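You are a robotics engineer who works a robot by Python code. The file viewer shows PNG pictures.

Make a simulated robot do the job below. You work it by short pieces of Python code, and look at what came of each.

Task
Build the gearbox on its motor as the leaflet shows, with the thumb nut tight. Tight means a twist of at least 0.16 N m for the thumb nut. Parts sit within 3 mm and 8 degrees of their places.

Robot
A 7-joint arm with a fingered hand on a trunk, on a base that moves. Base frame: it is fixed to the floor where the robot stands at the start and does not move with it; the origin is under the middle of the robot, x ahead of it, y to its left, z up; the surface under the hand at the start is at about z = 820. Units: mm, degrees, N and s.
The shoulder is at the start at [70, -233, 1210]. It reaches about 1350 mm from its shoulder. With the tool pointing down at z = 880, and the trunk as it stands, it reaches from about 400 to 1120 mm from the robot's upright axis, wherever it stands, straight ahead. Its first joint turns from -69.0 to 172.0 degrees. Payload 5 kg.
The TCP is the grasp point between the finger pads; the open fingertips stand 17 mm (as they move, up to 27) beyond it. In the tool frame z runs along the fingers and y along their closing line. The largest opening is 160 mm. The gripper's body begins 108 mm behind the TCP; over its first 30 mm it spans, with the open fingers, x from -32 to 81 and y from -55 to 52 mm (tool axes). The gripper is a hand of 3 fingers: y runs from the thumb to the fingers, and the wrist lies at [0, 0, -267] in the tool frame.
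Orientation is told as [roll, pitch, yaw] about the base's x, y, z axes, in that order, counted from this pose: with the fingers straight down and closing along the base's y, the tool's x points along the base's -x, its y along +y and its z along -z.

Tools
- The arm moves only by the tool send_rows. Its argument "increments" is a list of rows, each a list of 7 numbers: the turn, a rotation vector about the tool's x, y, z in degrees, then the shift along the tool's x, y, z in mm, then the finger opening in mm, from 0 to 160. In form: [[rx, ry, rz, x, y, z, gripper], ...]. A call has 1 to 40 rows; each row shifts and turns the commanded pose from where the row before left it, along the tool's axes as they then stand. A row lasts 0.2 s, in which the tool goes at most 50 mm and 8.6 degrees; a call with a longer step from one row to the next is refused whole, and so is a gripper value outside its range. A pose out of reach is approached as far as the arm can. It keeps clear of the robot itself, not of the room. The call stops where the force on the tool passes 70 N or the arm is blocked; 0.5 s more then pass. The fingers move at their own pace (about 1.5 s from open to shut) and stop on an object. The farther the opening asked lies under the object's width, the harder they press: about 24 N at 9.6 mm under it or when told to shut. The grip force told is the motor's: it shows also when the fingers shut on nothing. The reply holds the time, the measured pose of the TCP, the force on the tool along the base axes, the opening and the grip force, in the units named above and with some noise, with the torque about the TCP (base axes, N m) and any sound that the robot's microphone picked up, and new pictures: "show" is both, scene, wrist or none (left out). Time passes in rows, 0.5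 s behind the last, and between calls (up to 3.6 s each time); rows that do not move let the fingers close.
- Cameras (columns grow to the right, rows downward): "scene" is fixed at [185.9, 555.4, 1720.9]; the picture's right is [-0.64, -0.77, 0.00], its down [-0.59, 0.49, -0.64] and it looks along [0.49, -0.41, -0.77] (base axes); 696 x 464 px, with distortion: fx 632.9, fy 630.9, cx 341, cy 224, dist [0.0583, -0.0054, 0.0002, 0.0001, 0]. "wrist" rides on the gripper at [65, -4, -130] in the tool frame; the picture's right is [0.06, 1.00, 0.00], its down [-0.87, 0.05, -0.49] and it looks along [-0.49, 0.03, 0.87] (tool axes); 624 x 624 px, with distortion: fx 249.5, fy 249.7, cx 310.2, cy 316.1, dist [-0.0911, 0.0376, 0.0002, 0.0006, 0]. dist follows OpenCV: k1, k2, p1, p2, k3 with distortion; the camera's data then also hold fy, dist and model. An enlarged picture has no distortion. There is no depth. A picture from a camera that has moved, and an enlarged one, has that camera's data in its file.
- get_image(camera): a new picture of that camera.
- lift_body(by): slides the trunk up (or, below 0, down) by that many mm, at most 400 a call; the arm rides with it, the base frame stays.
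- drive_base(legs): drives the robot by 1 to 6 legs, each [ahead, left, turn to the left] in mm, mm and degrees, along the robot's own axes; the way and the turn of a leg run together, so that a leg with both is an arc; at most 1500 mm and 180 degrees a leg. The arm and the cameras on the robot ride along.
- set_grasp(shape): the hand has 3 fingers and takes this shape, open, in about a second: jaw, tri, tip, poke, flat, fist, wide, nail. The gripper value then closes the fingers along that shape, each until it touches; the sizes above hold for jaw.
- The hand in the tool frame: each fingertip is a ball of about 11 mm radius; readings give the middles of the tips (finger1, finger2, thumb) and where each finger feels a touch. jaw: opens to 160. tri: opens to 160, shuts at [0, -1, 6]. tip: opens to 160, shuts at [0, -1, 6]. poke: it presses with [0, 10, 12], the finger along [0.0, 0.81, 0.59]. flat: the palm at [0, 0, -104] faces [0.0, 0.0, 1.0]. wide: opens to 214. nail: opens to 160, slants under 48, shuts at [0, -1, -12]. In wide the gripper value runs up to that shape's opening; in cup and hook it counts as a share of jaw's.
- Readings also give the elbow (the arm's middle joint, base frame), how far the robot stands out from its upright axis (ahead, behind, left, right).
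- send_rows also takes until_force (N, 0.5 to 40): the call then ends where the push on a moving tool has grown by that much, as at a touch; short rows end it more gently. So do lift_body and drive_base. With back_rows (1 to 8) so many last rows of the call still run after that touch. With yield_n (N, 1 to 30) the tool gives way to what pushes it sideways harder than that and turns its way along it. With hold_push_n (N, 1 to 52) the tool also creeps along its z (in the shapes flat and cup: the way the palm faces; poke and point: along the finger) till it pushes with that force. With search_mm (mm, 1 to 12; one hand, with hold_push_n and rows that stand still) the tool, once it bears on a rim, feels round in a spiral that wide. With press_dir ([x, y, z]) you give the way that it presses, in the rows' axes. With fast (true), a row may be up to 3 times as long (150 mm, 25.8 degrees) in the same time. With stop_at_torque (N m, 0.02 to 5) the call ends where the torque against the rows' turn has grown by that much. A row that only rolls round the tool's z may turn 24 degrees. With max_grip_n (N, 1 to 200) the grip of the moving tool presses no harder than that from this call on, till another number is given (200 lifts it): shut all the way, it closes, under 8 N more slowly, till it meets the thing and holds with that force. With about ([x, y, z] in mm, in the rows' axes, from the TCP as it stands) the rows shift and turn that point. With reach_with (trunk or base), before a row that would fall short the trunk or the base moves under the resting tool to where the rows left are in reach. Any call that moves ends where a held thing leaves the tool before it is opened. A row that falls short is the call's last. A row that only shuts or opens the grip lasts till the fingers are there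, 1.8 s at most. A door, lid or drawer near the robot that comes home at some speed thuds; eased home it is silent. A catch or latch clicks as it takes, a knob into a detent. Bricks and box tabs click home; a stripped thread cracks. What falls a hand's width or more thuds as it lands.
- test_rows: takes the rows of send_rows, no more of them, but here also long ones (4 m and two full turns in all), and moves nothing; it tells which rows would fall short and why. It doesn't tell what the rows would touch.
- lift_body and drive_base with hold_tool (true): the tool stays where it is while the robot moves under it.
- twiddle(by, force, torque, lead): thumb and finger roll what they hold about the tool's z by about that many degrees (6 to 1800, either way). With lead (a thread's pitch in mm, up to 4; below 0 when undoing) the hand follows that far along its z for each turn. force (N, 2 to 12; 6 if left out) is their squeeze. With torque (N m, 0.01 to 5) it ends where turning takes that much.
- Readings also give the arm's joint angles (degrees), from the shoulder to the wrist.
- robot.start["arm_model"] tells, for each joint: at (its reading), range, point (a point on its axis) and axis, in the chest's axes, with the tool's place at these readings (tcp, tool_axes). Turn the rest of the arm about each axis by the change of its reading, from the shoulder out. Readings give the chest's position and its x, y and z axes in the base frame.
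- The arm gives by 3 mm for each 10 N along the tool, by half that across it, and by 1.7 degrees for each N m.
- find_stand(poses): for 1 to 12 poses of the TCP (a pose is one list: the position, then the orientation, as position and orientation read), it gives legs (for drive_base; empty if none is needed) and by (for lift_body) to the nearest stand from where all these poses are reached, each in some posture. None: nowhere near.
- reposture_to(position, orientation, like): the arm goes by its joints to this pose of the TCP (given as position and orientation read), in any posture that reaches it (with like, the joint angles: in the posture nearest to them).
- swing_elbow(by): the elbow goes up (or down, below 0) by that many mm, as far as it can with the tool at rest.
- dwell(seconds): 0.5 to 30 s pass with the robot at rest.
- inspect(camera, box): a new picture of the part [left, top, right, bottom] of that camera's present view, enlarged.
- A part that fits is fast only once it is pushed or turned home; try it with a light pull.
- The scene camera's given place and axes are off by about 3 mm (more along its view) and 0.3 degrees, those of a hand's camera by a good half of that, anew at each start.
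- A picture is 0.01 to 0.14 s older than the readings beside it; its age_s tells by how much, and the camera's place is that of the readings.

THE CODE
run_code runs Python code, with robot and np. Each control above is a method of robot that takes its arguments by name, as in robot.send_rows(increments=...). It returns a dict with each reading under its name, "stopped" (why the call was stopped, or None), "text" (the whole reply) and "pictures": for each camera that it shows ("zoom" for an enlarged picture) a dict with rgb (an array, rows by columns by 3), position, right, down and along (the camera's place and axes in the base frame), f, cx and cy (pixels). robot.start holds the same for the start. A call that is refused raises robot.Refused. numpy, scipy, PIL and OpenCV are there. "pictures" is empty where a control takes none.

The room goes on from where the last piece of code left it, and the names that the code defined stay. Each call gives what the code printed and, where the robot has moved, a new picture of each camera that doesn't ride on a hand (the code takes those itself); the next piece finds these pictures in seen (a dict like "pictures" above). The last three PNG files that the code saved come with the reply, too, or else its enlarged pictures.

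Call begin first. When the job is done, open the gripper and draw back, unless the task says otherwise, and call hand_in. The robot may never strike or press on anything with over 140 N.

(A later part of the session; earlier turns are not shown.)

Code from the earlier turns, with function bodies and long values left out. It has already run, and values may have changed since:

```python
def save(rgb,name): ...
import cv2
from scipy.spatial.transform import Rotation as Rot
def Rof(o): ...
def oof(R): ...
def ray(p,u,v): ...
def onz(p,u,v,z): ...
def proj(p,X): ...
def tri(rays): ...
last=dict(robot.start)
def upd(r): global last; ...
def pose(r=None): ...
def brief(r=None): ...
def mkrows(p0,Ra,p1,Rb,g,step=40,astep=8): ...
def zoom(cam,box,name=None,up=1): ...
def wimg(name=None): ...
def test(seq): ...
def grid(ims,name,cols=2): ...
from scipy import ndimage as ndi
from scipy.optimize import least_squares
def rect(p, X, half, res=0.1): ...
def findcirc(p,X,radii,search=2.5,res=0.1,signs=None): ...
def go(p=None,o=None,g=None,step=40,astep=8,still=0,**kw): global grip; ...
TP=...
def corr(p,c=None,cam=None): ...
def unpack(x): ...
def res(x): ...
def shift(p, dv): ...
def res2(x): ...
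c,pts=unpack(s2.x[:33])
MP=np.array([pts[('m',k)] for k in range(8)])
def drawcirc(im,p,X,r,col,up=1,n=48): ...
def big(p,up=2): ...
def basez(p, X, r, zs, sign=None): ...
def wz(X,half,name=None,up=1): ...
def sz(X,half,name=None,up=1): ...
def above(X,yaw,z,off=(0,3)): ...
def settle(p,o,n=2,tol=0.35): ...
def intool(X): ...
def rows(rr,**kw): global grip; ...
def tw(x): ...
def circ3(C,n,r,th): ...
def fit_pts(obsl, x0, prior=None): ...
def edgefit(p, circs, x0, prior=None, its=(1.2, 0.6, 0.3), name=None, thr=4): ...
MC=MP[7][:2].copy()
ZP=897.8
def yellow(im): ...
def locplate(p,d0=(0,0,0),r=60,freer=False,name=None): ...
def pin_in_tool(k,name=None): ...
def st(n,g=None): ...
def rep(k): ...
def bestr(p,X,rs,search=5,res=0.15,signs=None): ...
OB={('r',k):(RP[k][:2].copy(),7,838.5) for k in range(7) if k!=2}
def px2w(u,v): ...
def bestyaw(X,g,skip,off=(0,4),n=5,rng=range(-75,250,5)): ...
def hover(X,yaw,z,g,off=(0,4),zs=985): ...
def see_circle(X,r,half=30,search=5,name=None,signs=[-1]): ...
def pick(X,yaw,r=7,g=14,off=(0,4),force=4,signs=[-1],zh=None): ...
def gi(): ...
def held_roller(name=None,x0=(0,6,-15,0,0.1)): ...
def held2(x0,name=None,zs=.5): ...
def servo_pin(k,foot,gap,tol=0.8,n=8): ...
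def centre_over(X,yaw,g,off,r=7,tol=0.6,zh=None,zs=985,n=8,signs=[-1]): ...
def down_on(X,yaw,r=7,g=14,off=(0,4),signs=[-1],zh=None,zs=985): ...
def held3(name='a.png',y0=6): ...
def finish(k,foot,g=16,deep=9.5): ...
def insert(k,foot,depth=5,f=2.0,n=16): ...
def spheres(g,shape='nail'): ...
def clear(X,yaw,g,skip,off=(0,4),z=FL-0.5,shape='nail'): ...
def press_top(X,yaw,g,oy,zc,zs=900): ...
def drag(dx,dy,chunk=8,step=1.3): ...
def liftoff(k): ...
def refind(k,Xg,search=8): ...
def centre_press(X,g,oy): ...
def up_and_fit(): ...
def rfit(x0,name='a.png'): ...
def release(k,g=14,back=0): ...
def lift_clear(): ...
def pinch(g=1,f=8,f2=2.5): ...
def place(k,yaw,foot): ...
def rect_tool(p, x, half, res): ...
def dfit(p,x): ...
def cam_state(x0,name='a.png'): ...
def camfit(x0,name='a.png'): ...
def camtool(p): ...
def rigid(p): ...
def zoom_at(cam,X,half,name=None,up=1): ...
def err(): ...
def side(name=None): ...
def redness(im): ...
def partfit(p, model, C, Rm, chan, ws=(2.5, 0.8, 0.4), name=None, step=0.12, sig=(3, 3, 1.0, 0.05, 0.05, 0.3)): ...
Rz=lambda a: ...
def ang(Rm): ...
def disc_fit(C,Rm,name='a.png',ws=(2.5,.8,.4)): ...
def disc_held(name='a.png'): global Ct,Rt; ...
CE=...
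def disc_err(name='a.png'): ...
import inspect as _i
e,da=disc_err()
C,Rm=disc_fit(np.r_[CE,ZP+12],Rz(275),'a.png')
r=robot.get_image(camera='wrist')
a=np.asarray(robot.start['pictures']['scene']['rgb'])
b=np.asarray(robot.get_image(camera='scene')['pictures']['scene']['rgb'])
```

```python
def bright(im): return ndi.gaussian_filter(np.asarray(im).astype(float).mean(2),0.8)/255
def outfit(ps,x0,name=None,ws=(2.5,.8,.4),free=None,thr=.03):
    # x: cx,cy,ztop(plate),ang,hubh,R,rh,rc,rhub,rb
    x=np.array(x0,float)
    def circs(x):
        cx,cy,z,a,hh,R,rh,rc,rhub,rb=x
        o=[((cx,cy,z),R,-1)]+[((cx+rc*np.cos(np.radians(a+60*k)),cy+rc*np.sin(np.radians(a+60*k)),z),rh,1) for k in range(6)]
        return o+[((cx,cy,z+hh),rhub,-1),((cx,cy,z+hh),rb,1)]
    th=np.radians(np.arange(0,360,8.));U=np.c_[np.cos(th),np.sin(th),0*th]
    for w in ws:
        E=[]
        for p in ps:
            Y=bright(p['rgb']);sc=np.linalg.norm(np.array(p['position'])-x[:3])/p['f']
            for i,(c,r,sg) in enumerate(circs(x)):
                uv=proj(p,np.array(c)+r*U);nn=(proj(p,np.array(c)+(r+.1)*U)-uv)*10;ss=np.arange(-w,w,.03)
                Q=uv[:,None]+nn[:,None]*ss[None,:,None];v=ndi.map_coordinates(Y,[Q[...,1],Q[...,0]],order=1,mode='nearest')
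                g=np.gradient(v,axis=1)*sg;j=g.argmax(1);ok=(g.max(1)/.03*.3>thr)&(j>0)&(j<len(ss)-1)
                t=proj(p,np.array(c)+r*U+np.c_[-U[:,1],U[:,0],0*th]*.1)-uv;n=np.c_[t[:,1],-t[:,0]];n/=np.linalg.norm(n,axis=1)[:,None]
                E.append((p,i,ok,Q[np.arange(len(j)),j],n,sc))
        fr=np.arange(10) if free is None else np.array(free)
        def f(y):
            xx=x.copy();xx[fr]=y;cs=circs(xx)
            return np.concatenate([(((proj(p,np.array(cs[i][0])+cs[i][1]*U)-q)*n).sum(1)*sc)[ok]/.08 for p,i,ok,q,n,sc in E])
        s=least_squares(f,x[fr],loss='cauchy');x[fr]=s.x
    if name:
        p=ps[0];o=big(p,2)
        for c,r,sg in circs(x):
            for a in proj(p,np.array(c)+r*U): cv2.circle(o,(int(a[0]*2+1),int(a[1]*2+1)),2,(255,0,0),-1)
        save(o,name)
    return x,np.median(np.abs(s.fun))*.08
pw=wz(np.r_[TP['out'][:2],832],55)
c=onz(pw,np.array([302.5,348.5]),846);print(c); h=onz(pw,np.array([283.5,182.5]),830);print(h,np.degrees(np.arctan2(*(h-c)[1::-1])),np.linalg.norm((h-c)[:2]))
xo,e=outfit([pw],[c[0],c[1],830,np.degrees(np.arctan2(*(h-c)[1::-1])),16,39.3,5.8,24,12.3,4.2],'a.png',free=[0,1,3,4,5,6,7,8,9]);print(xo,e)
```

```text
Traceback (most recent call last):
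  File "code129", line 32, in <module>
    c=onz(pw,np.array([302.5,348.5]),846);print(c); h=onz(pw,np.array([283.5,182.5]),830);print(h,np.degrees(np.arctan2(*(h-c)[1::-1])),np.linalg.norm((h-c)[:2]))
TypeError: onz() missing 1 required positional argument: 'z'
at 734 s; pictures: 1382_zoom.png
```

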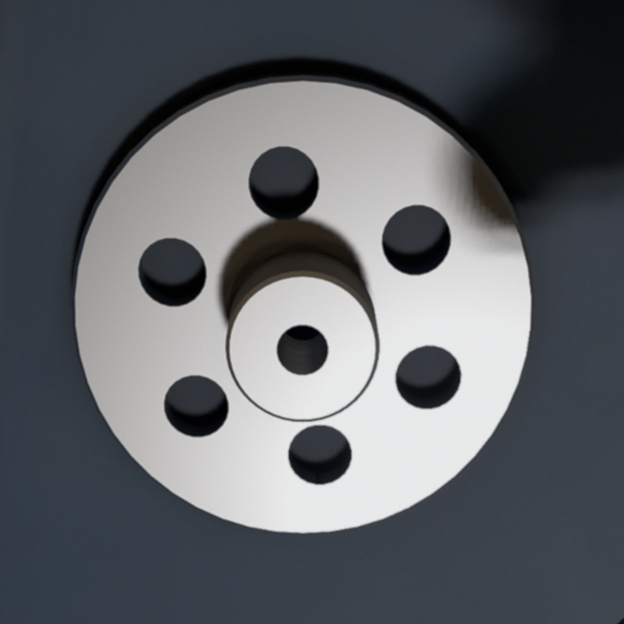

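```python
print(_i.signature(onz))
c=onz(pw,302.5,348.5,846);print(c); h=onz(pw,283.5,182.5,830);print(h,np.degrees(np.arctan2(*(h-c)[1::-1])),np.linalg.norm((h-c)[:2]))
xo,e=outfit([pw],[c[0],c[1],830,np.degrees(np.arctan2(*(h-c)[1::-1])),16,39.3,5.8,24,12.3,4.2],'a.png',free=[0,1,3,4,5,6,7,8,9]);print(xo,e)
```

```text
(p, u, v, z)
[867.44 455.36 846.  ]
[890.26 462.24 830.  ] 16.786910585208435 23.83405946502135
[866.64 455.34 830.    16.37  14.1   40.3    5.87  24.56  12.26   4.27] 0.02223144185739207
at 734 s; pictures: a.png
```

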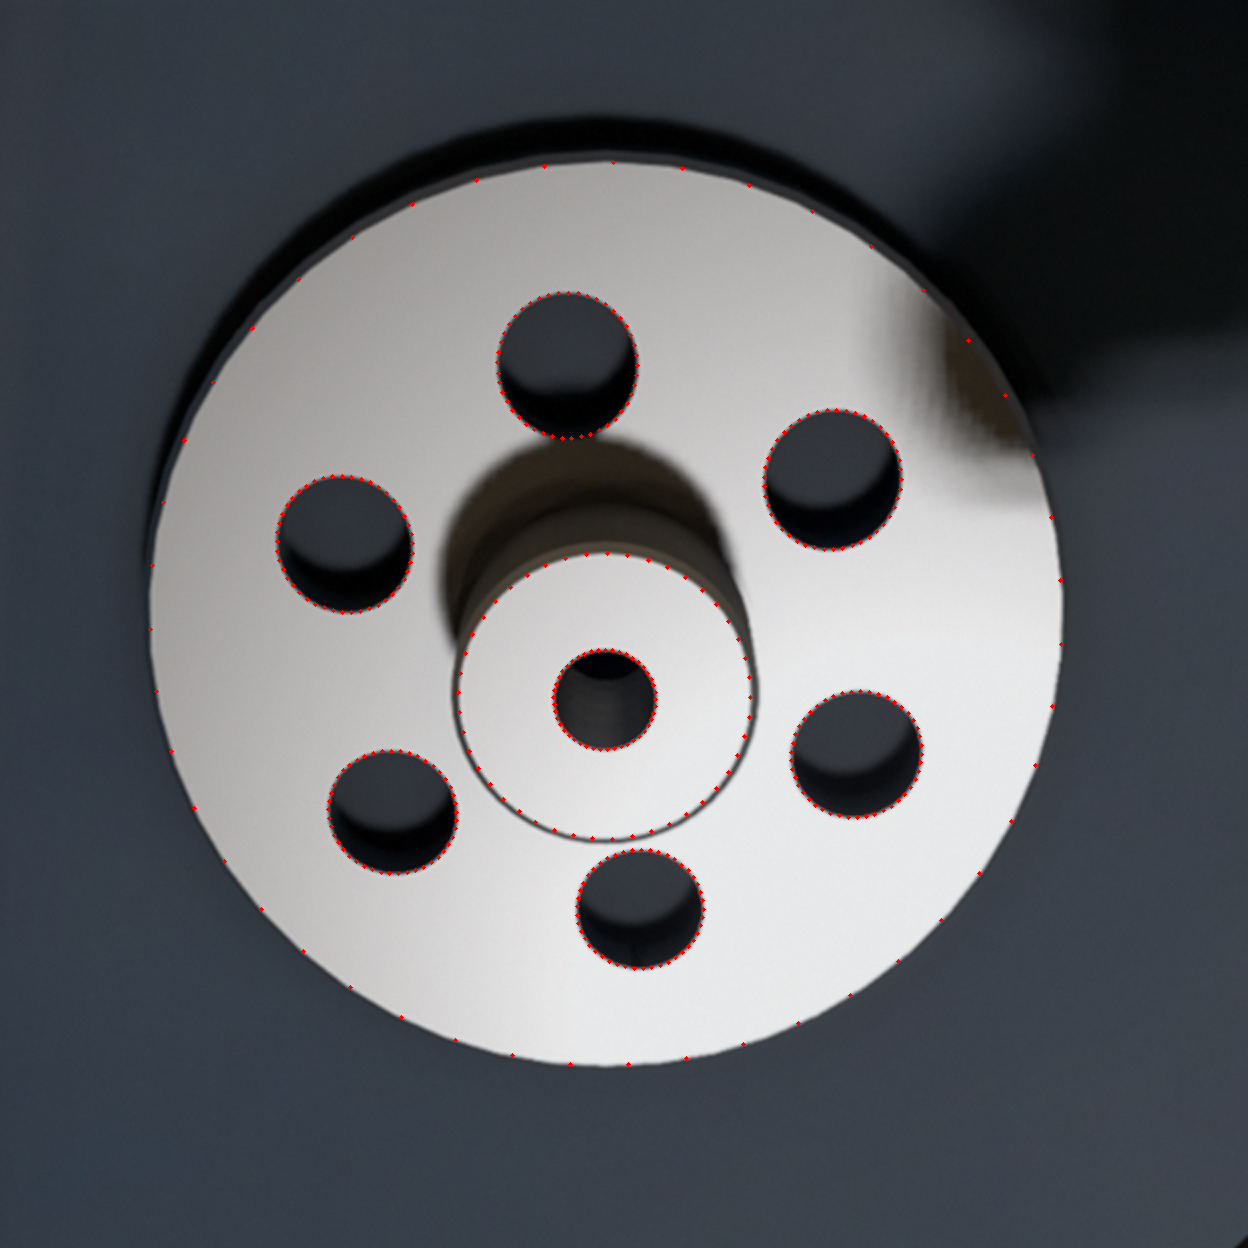

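```python
OBs=dict(OB); del OB['out']; 
for y in (18.5,78.5,138.5,198.5,258.5,-41.5): print(y,clear(xo[:2],y,30,'hub',(-0.5,2.3)))
ps_=sz(np.r_[xo[:2],832],55,'s.png',2)
x2,e=outfit([ps_],xo,'a.png',ws=(4,2,.8,.4),free=[0,1,3,4]);print(x2,e)
x3,e=outfit([pw,ps_],xo,None,ws=(3,2,.8,.4));print(x3,e)
```

```text
18.5 (np.float64(-1.0), 'rim0')
78.5 (np.float64(6.6), 'rim1')
138.5 (np.float64(9.2), 'rim0')
198.5 (np.float64(0.6), 'rim0')
258.5 (np.float64(7.2), 'rim1')
-41.5 (np.float64(2.4), 'rim0')
[868.4  452.63 830.    16.36  14.03  40.3    5.87  24.56  12.26   4.27] 0.07202800725588504
[866.99 455.39 831.22  16.37  14.01  40.08   5.84  24.43  12.19   4.25] 0.023044109437671993
at 734 s; pictures: s.png, a.png
```

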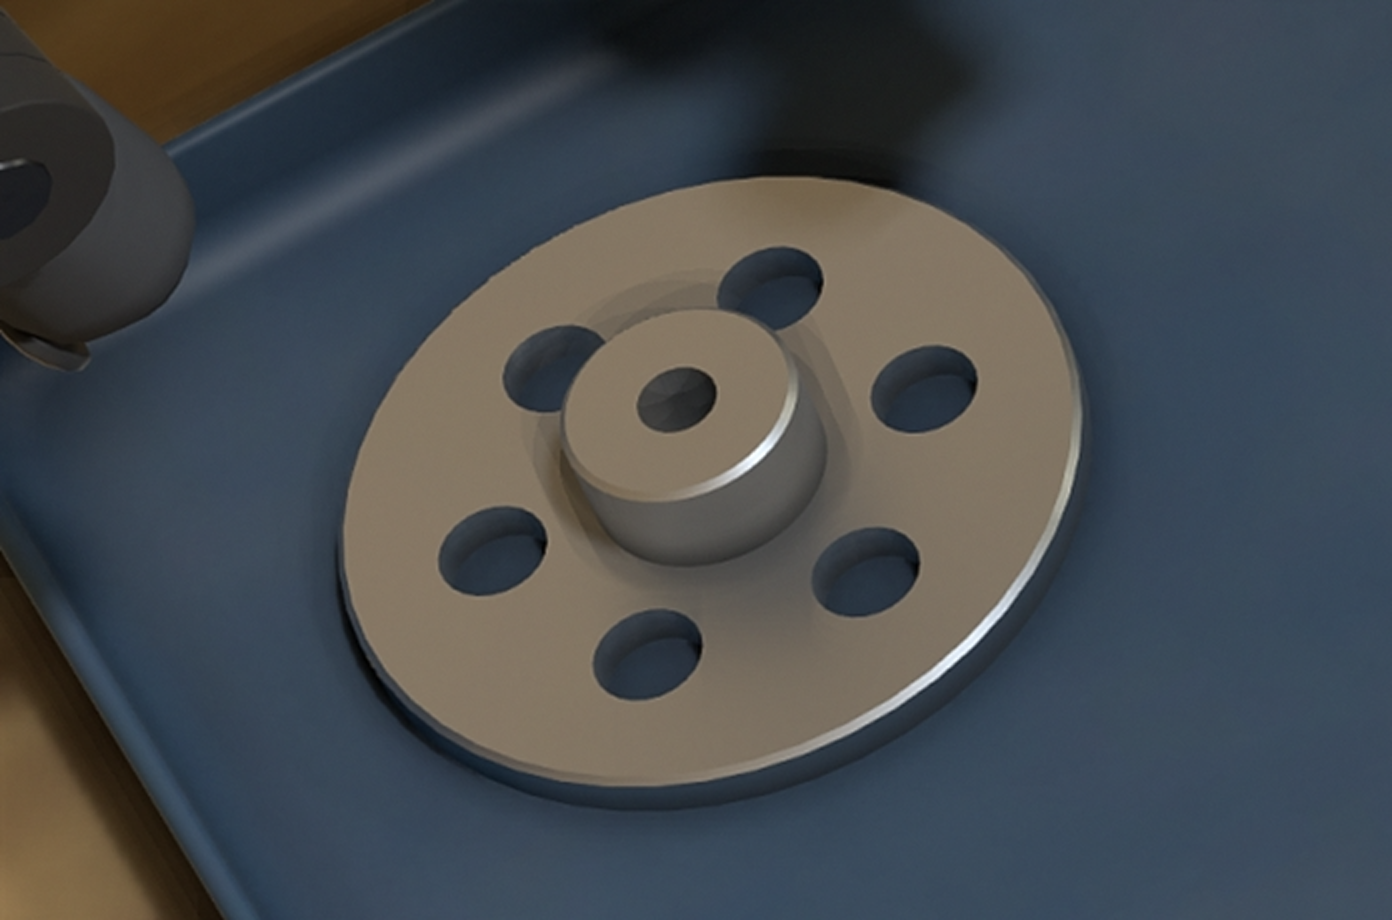

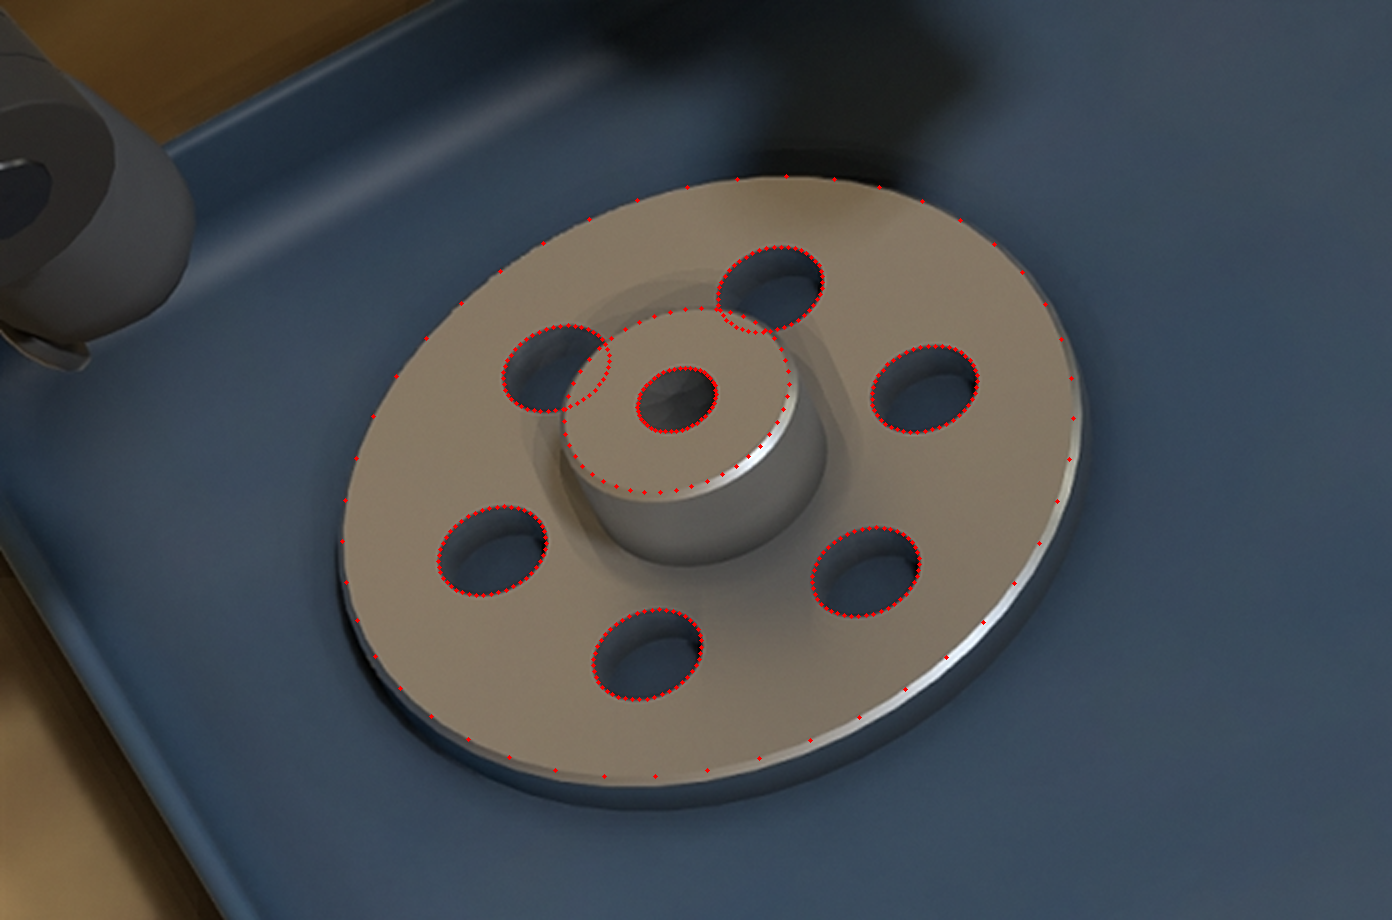

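```python
upd(robot.set_grasp(shape='nail')); grip=160
rows(st(8,32)); brief()
XO=np.r_[xo[:2],844.]
go(above(XO,138.5,900,(-0.5,2.3)),[0,0,138.5],g=32,step=15,astep=5,still=2); brief()
def outsee(name=None,z=830):
    global xo
    p=wz(np.r_[xo[:2],z+4],52);x,e=outfit([p],np.r_[xo[:2],z,xo[3:]],name,ws=(4,2,.8,.4),free=[0,1,2,3]);xo=x
    t=intool(x[:3]);print(' out',x[:4],round(e,3),'tool',t);return t
t=outsee()
go(above(np.r_[xo[:2],0],138.5,852,(-0.5,2.3)),[0,0,138.5],g=32,step=10,still=2); brief()
t=outsee('a.png')
```

```text
t 738.9 pos [867.9, 453.9, 928.9] ori [-0.2, 0.1, -174.8] F [0.0, -0.3, -0.8] T [0.0, -0.01, -0.02] open 32.7 gf 0.1 stop None
t 741.4 pos [871.5, 456.5, 901.6] ori [-0.1, 0.0, 138.2] F [0.1, -0.5, 0.1] T [-0.02, 0.01, 0.01] open 32.7 gf 0.1 stop None
 out [867.89 455.55 830.22  16.33] 0.026 tool [-2.06  3.24 71.37]
t 743.0 pos [868.5, 456.9, 852.2] ori [-0.1, -0.1, 138.3] F [0.5, 0.9, 0.3] T [-0.05, 0.05, -0.01] open 32.7 gf 0.0 stop None
 out [867.37 455.38 831.35  16.31] 0.03 tool [ 0.2   1.92 20.84]
at 743 s; pictures: scene, a.png
```

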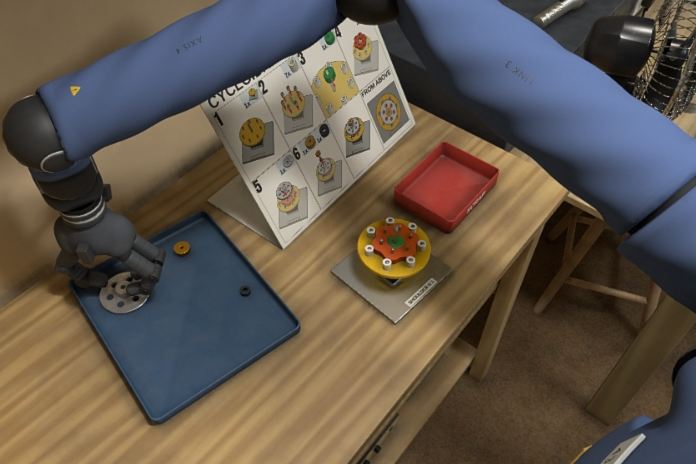

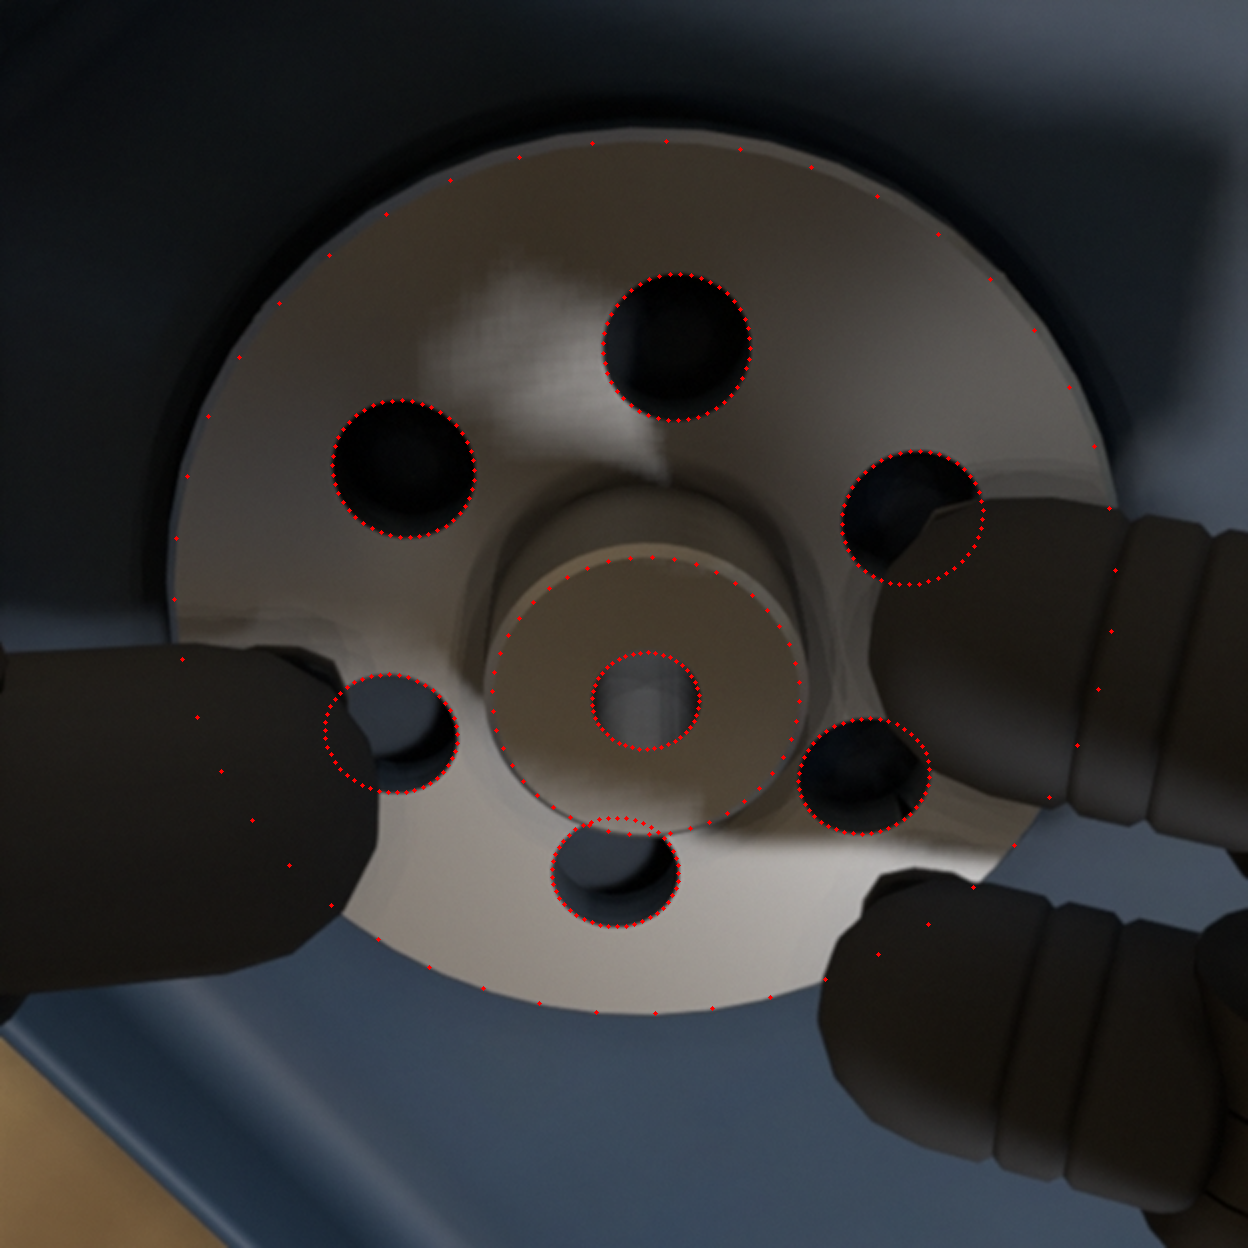

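```python
r=rows([[0,0,0,0.15,-0.05,3,32]]*5+st(1),until_force=3); brief()
t=outsee()
r=rows([[0,0,0,0,0,1,32]]*9,until_force=1.8); brief(); print(last.get('touch'),last['fingertips'])
t=outsee('a.png')
```

```text
t 744.3 pos [869.4, 457.3, 837.2] ori [-0.1, -0.1, 138.3] F [-0.9, 0.3, 0.1] T [0.0, 0.01, 0.03] open 32.7 gf 0.0 stop None
 out [867.84 455.3  830.37  16.31] 0.04 tool [0.18 2.54 6.83]
t 746.6 pos [869.2, 457.8, 829.4] ori [-0.1, -0.1, 138.3] F [-0.4, 0.7, 0.1] T [-0.01, -0.02, 0.02] open 32.4 gf 0.0 stop stopped in row 9: the force on the tool changed by as much as was asked; the commanded pose now lies on the row's line, as far along as the tool got
None [[15.2, 27.5, -12.3], [-15.1, 25.8, -12.2], [-0.1, -27.8, -12.7]]
 out [866.79 456.18 830.33  16.31] 0.038 tool [-0.72  2.81 -0.93]
at 747 s; pictures: scene, a.png
```

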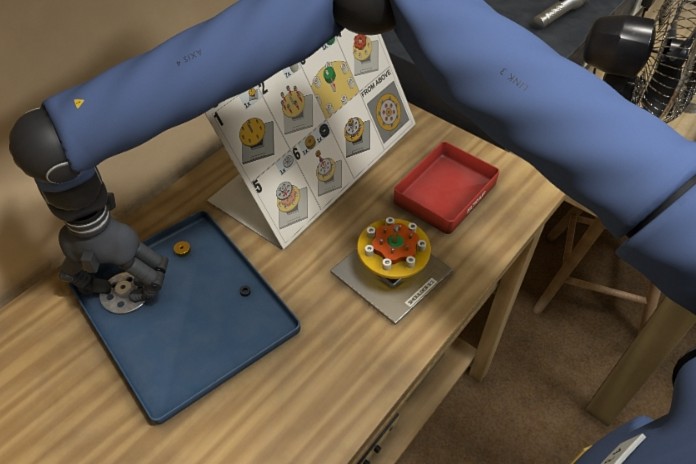

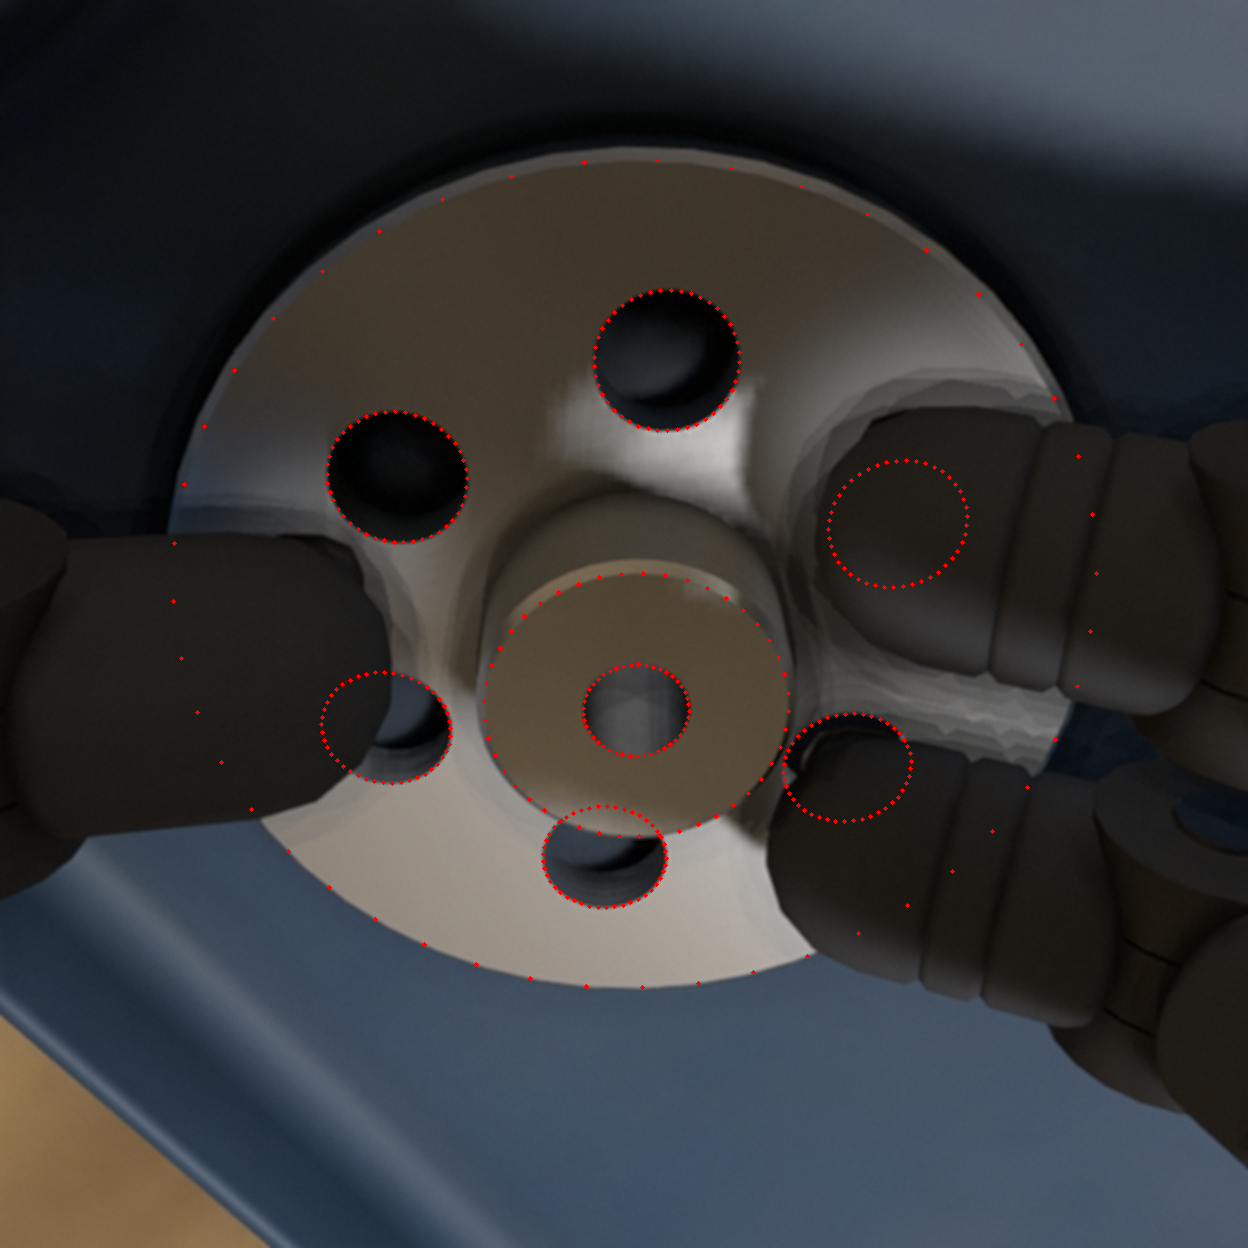

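```python
rows(st(6,8),max_grip_n=10); brief(); print(last.get('touch'),last['fingertips'],last.get('mean force'))
t=outsee()
rows([[0,0,0,0,0,-2,8]]*4+st(4)); brief(); print(last.get('touch'),last['fingertips'],last.get('mean force'))
wz(tw([0,2,0]),52,'a.png',2); sz(tw([0,2,0]),60,'s.png')
```

```text
t 748.4 pos [868.7, 456.4, 829.8] ori [-0.1, -0.1, 138.3] F [-0.4, -1.2, 0.1] T [-0.01, 0.03, -0.01] open 17.4 gf 7.8 stop None
[[9.1, 11.9, -5.5], [-9.6, 12.5, -6.8], [0.9, -10.4, -14.0]] [[15.0, 19.1, -12.0], [-14.8, 17.6, -11.3], [0.2, -20.5, -14.2]] [-0.1, 0.13, 0.12]
 out [867.17 454.82 830.3   16.29] 0.036 tool [-0.09  2.2  -0.5 ]
t 750.1 pos [869.5, 456.3, 837.4] ori [-0.1, -0.1, 138.3] F [0.2, -0.1, -0.7] T [-0.01, 0.0, 0.01] open 15.8 gf 9.4 stop None
[[8.9, 12.2, -5.2], [-9.2, 12.2, -6.7], [2.0, -10.2, -13.2]] [[15.0, 19.1, -12.0], [-15.2, 17.8, -11.0], [0.5, -20.3, -13.1]] [0.02, -0.04, -0.77]
at 750 s; pictures: scene, a.png, s.png
```

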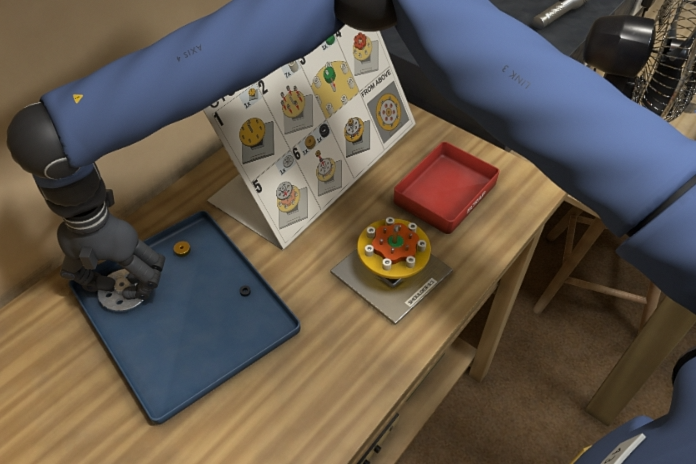

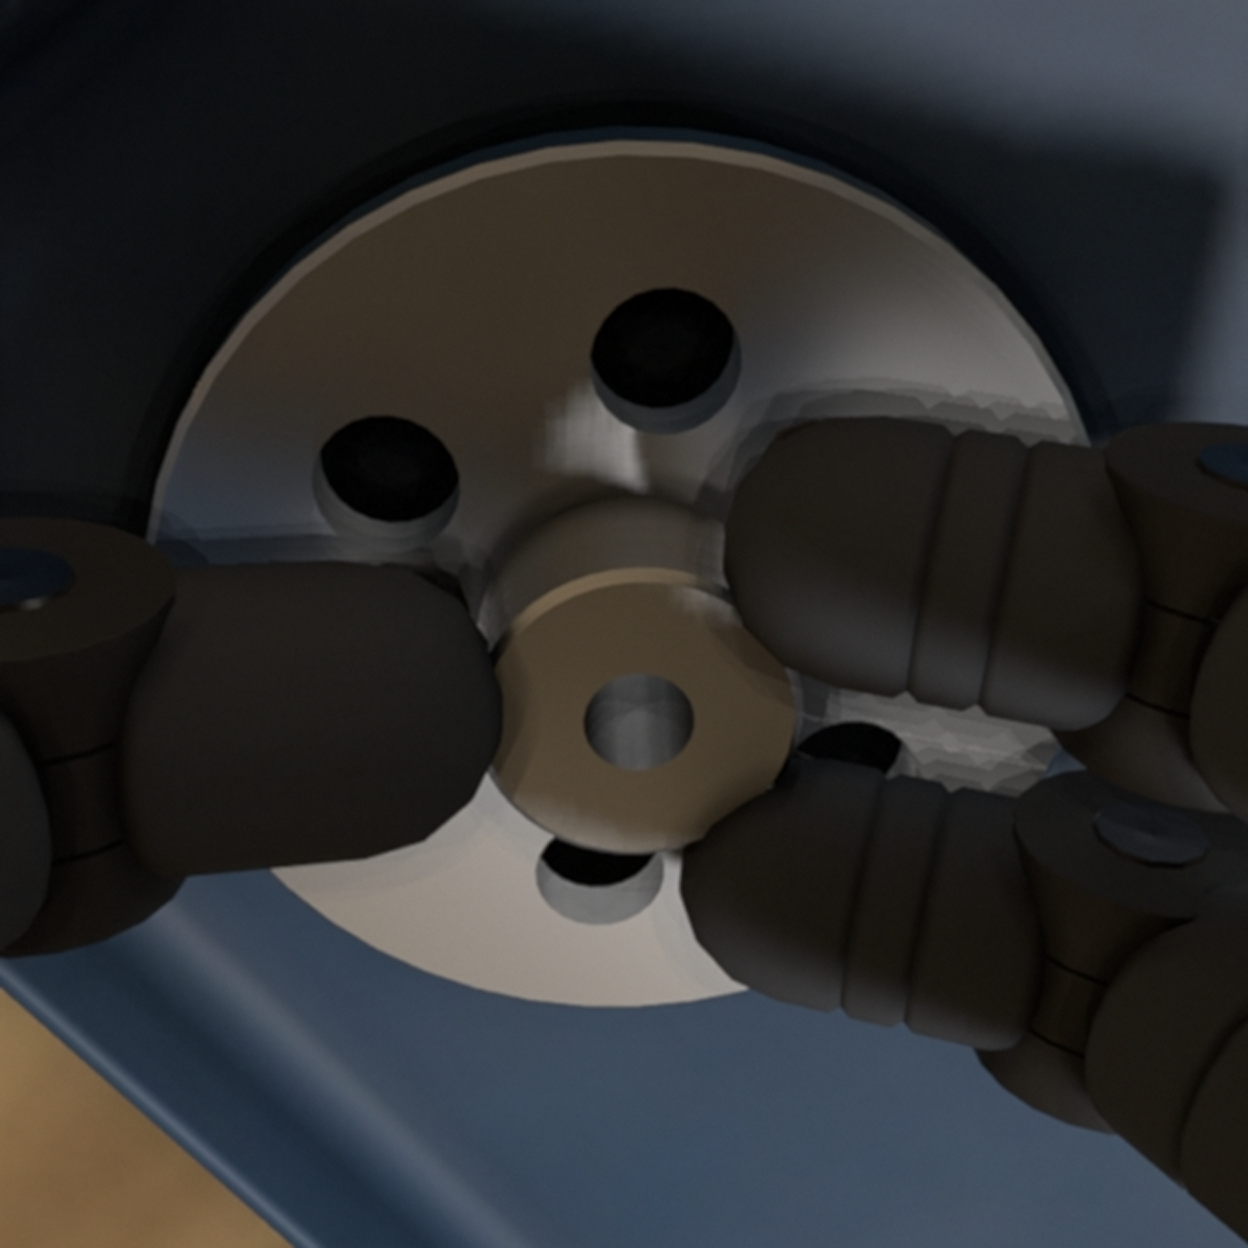

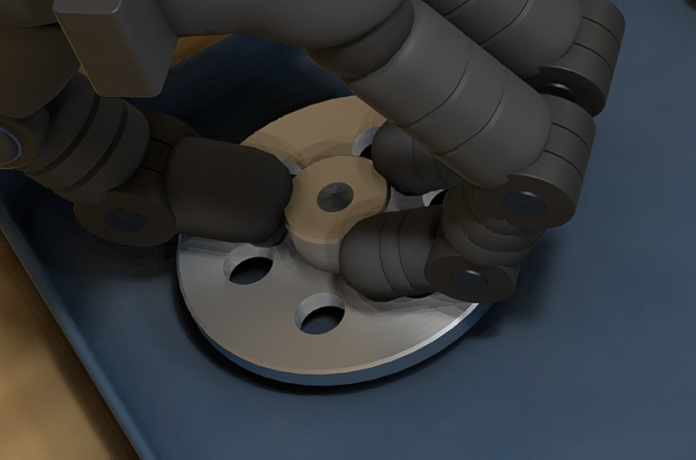

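```python
_,_,_,_,HH,RO,RH,RC,RHUB,RB=x3
def out6(p,C,Rm,name=None,ws=(2,.8,.4),thr=.012):
    cs=[((0,0,0),RO,0)]+[((RC*np.cos(np.radians(60*k)),RC*np.sin(np.radians(60*k)),0),RH,0) for k in range(6)]+[((0,0,HH),RHUB,0),((0,0,HH),RB,0)]
    Q3=[];N3=[]
    for c,r,_ in cs:
        th=np.radians(np.arange(0,360,3. if r>20 else 8.));U=np.c_[np.cos(th),np.sin(th),0*th];Q3.append(np.array(c)+r*U);N3.append(U)
    Q3=np.vstack(Q3);N3=np.vstack(N3);T3=np.c_[-N3[:,1],N3[:,0],0*N3[:,0]]
    Y=bright(p['rgb']);C0=np.array(C,float);R0_=Rm.copy();x=np.zeros(6);sc=np.linalg.norm(C0-p['position'])/p['f']
    def pose_(x): return C0+x[:3],Rot.from_rotvec(x[3:]).as_matrix()@R0_
    for w in ws:
        C,Rm=pose_(x);uv=proj(p,C+Q3@Rm.T);nn=(proj(p,C+(Q3+N3*.1)@Rm.T)-uv)*10;t=proj(p,C+(Q3+T3*.1)@Rm.T)-uv
        n=np.c_[t[:,1],-t[:,0]];n/=np.linalg.norm(n,axis=1)[:,None];ss=np.arange(-w,w,.03);Q=uv[:,None]+nn[:,None]*ss[None,:,None]
        v=ndi.map_coordinates(Y,[Q[...,1],Q[...,0]],order=1,mode='nearest');g=np.abs(np.gradient(v,axis=1))*10*np.exp(-.5*(ss/w*1.5)**2);j=g.argmax(1)
        ok=(g.max(1)>thr)&(j>0)&(j<len(ss)-1);q=Q[np.arange(len(j)),j]
        def f(x):
            C,Rm=pose_(x);return np.r_[(((proj(p,C+Q3@Rm.T)-q)*n).sum(1)*sc)[ok]/.06,x/np.array([3,3,2,.1,.1,.3])]
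        s=least_squares(f,x,loss='cauchy',x_scale=[1,1,1,.02,.02,.02]);x=s.x
    C,Rm=pose_(x)
    if name:
        o=big(p,2)
        for a in q[ok]: cv2.circle(o,(int(a[0]*2+1),int(a[1]*2+1)),2,(0,255,0),-1)
        for a in proj(p,C+Q3@Rm.T): cv2.circle(o,(int(a[0]*2+1),int(a[1]*2+1)),1,(255,0,0),-1)
        save(o,name)
    return C,Rm,int(ok.sum()),round(float(np.median(np.abs(s.fun))*.06),3)
Ot=np.array([-0.1,2.2,-0.3]);ORt=pose()[1].T@Rz(16.3)
def out_held(name=None,ws=(1.5,.7,.35)):
    global Ot,ORt
    P,R=pose();p=wz(P+R@Ot,52);C,Rm,n,e=out6(p,P+R@Ot,R@ORt,name,ws);Ot,ORt=intool(C),R.T@Rm
    print(' out tool',Ot,'axis base',np.degrees(Rm[:2,2]),'axis tool',np.degrees(ORt[:2,2]),'ang',round(ang(Rm),2),n,e);return C,Rm
out_held(ws=(3,2,1,.5,.35));rows(st(10));brief();out_held('a.png');print(last['touch'])
```

```text
out tool [ 0.18  1.85 -0.57] axis base [-1.85 -1.27] axis tool [-0.63  2.08] ang 15.96 301 0.02
t 752.2 pos [869.6, 456.3, 837.4] ori [-0.1, -0.1, 138.3] F [-0.1, 0.0, -0.5] T [0.03, -0.01, -0.01] open 15.8 gf 10.1 stop None
 out tool [ 0.21  1.83 -0.57] axis base [-1.92 -1.24] axis tool [-0.71  2.1 ] ang 15.88 302 0.018
[[8.7, 11.7, -5.9], [-9.8, 11.1, -6.7], [1.3, -10.5, -12.5]]
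at 752 s; pictures: scene, a.png
```

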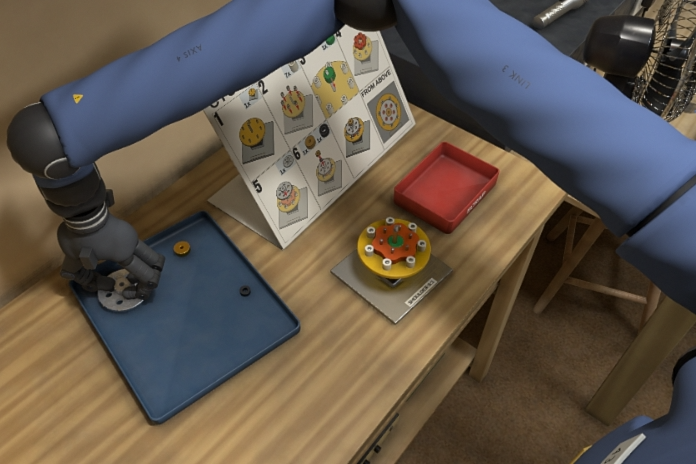

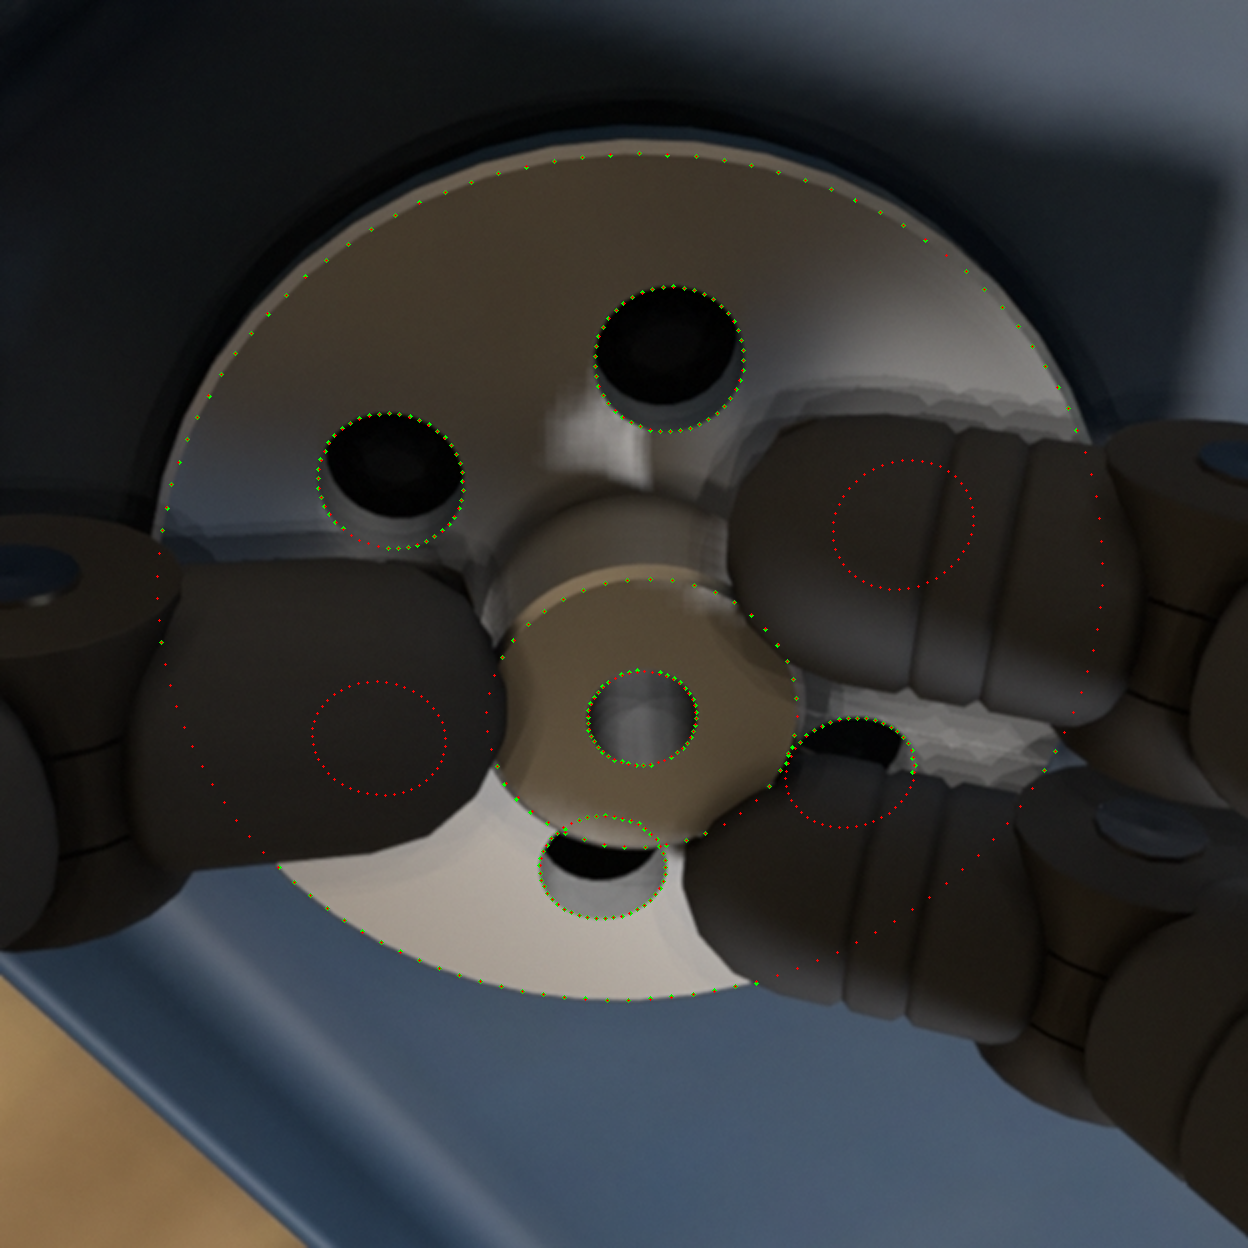

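```python
rows([[0,0,0,0,0,-8,8]]*3+st(1))
P,R=pose(); go([P[0],P[1],990],None,step=16,still=2); brief(); out_held()
def out_goal(z,a=62.9,c=MC):
    R=Rz(a)@ORt.T; return np.r_[c[0],c[1],z]-R@Ot,R
P,R=out_goal(992); print(P,oof(R))
go(P,R,step=14,astep=3,still=3); brief(); out_held('a.png')
```

```text
t 755.8 pos [871.3, 458.2, 990.8] ori [0.3, 0.0, 138.8] F [0.0, -0.8, -1.5] T [0.0, 0.0, 0.0] open 15.8 gf 10.1 stop None
 out tool [ 0.07  1.65 -0.17] axis base [-1.34 -0.55] axis tool [-0.65  1.6 ] ang 16.43 307 0.035
[615.6   84.44 991.78] [   1.6    -0.65 -174.74]
t 763.0 pos [612.6, 83.3, 990.8] ori [1.4, -0.7, -175.0] F [0.1, 0.1, 0.1] T [0.0, -0.02, -0.01] open 15.7 gf 9.8 stop None
 out tool [ 0.14  1.44 -0.18] axis base [ 0.14 -1.08] axis tool [-0.65  2.48] ang 62.63 301 0.028
at 763 s; pictures: scene, a.png
```

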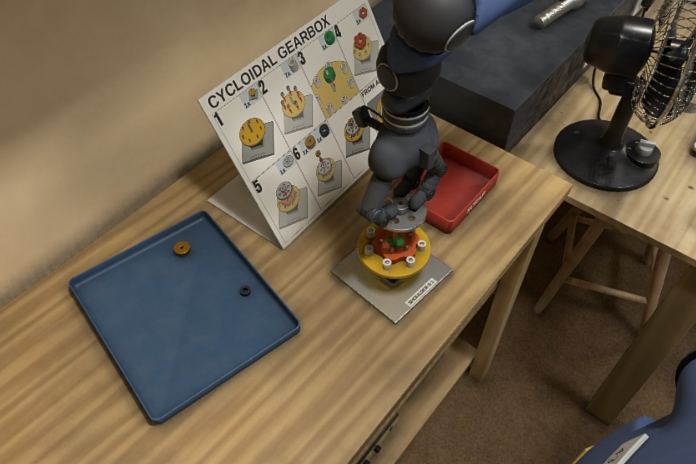

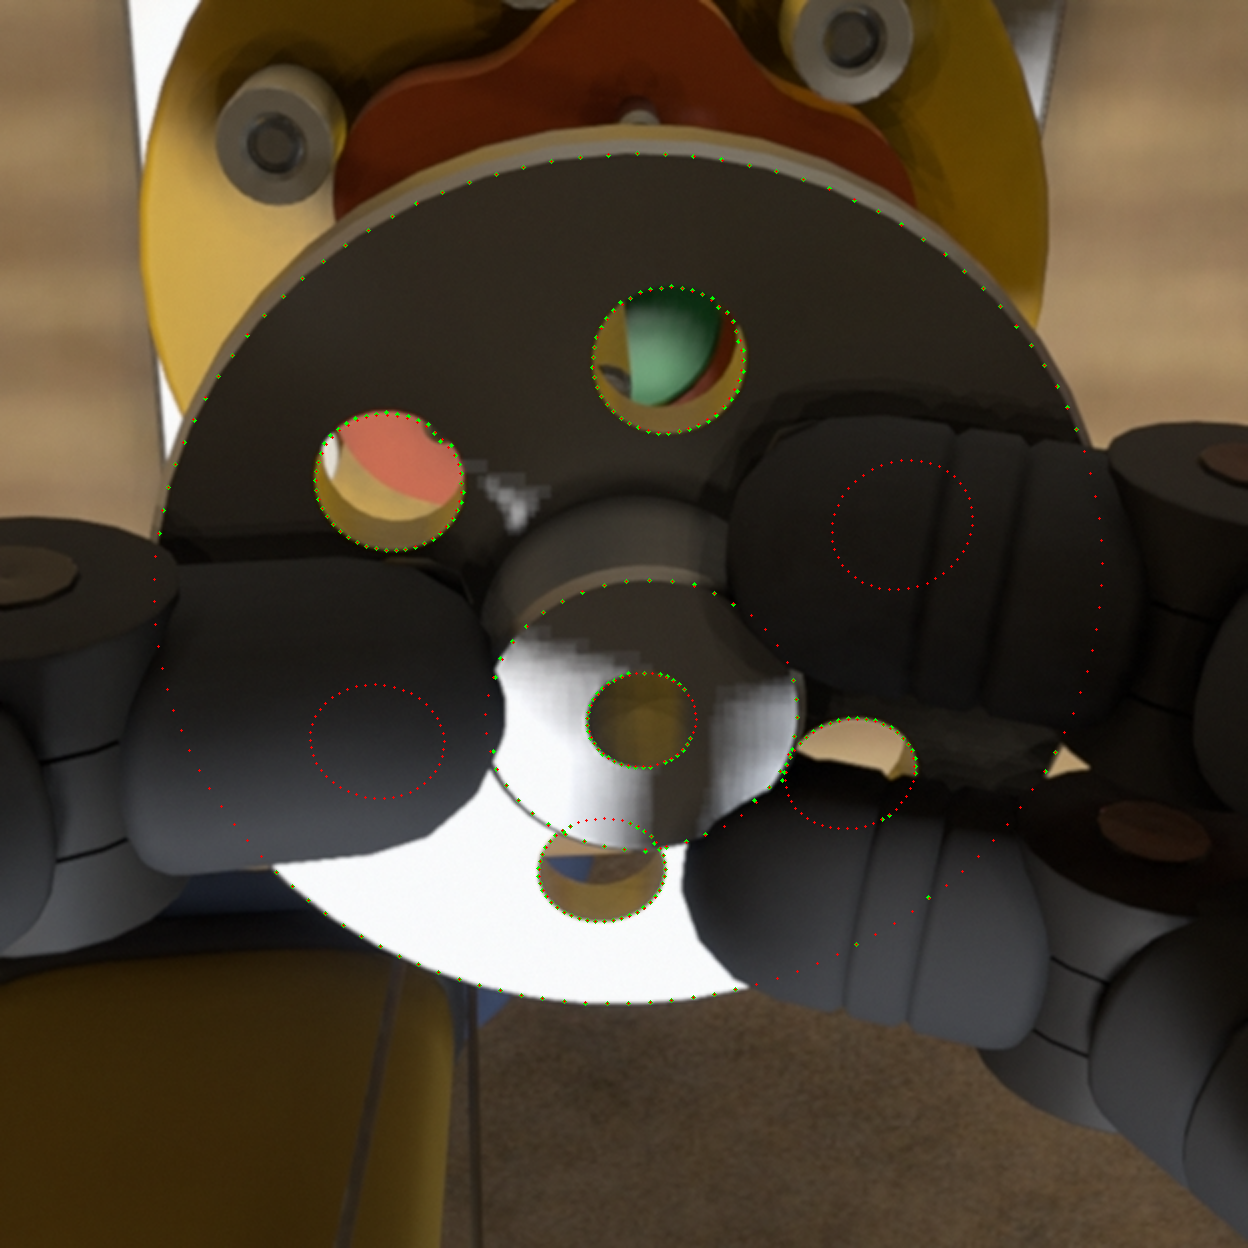

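```python
def out_err(name=None,name2=None,a=62.9):
    C,Rm=out_held(name);t,d=pin_in_tool(7,name2);tg=MP[7]+d[0];foot=C-6*Rm[:,2];P,R=pose()
    h=tg[2]-foot[2];e=R.T@np.r_[(tg-foot)[:2],0]+[.25,0,0]
    rv=R.T@Rot.from_matrix(Rz(a)@Rm.T).as_rotvec(degrees=True)
    print('  e',e[:2],'foot above tip',round(-h,2),'rot',rv,'F',last.get('mean force') or last['contact_force'],d);return e,-h,rv
def out_move(e,dz,rv,gain=1,rg=1,n=None,**kw):
    P,R=pose();v=gain*e+R.T@np.array([0,0,-dz]);n=n or int(max(2,np.ceil(np.linalg.norm(v)/4)))
    return rows([list(rg*rv/n)+list(v/n)+[8]]*n+st(3),about=[float(x) for x in Ot+[0,0,6]],**kw)
e,h,rv=out_err(None,'b.png')
out_move(e,h-12,rv); brief()
e,h,rv=out_err()
out_move(e,h-4,rv,.8,.7); brief()
e,h,rv=out_err('a.png','b.png'); sz(np.r_[MC,945],60,'s.png')
```

```text
out tool [ 0.14  1.44 -0.16] axis base [ 0.16 -1.1 ] axis tool [-0.64  2.51] ang 62.62 301 0.028
  e [ 3.03 -1.39] foot above tip 33.29 rot [-1.12  0.07 -0.26] F [-0.09, 0.06, -1.08] (array([-0.32,  0.83, -0.27]), 102, 0.074)
t 764.9 pos [614.4, 85.0, 969.1] ori [2.4, -0.6, -174.5] F [0.0, -0.1, -0.7] T [0.02, 0.0, -0.02] open 15.7 gf 10.3 stop None
 out tool [ 0.15  1.45 -0.2 ] axis base [-0.08 -0.02] axis tool [-0.69  2.42] ang 63.08 300 0.037
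  e [ 0.09 -0.92] foot above tip 12.22 rot [-0.01 -0.09  0.18] F [0.46, 0.07, -0.68] (array([-1.37,  1.69, -0.84]), 106, 0.086)
t 766.2 pos [615.7, 85.8, 961.5] ori [2.4, -0.6, -174.5] F [-0.5, -1.1, -0.4] T [-0.01, 0.03, 0.01] open 15.7 gf 9.5 stop None
 out tool [ 0.15  1.45 -0.19] axis base [-0.09  0.02] axis tool [-0.69  2.37] ang 63.07 301 0.038
  e [-0.91 -0.21] foot above tip 3.53 rot [ 0.03 -0.09  0.17] F [0.14, 0.02, -1.07] (array([-1.  ,  1.67,  0.24]), 102, 0.071)
at 766 s; pictures: scene, a.png, b.png, s.png
```

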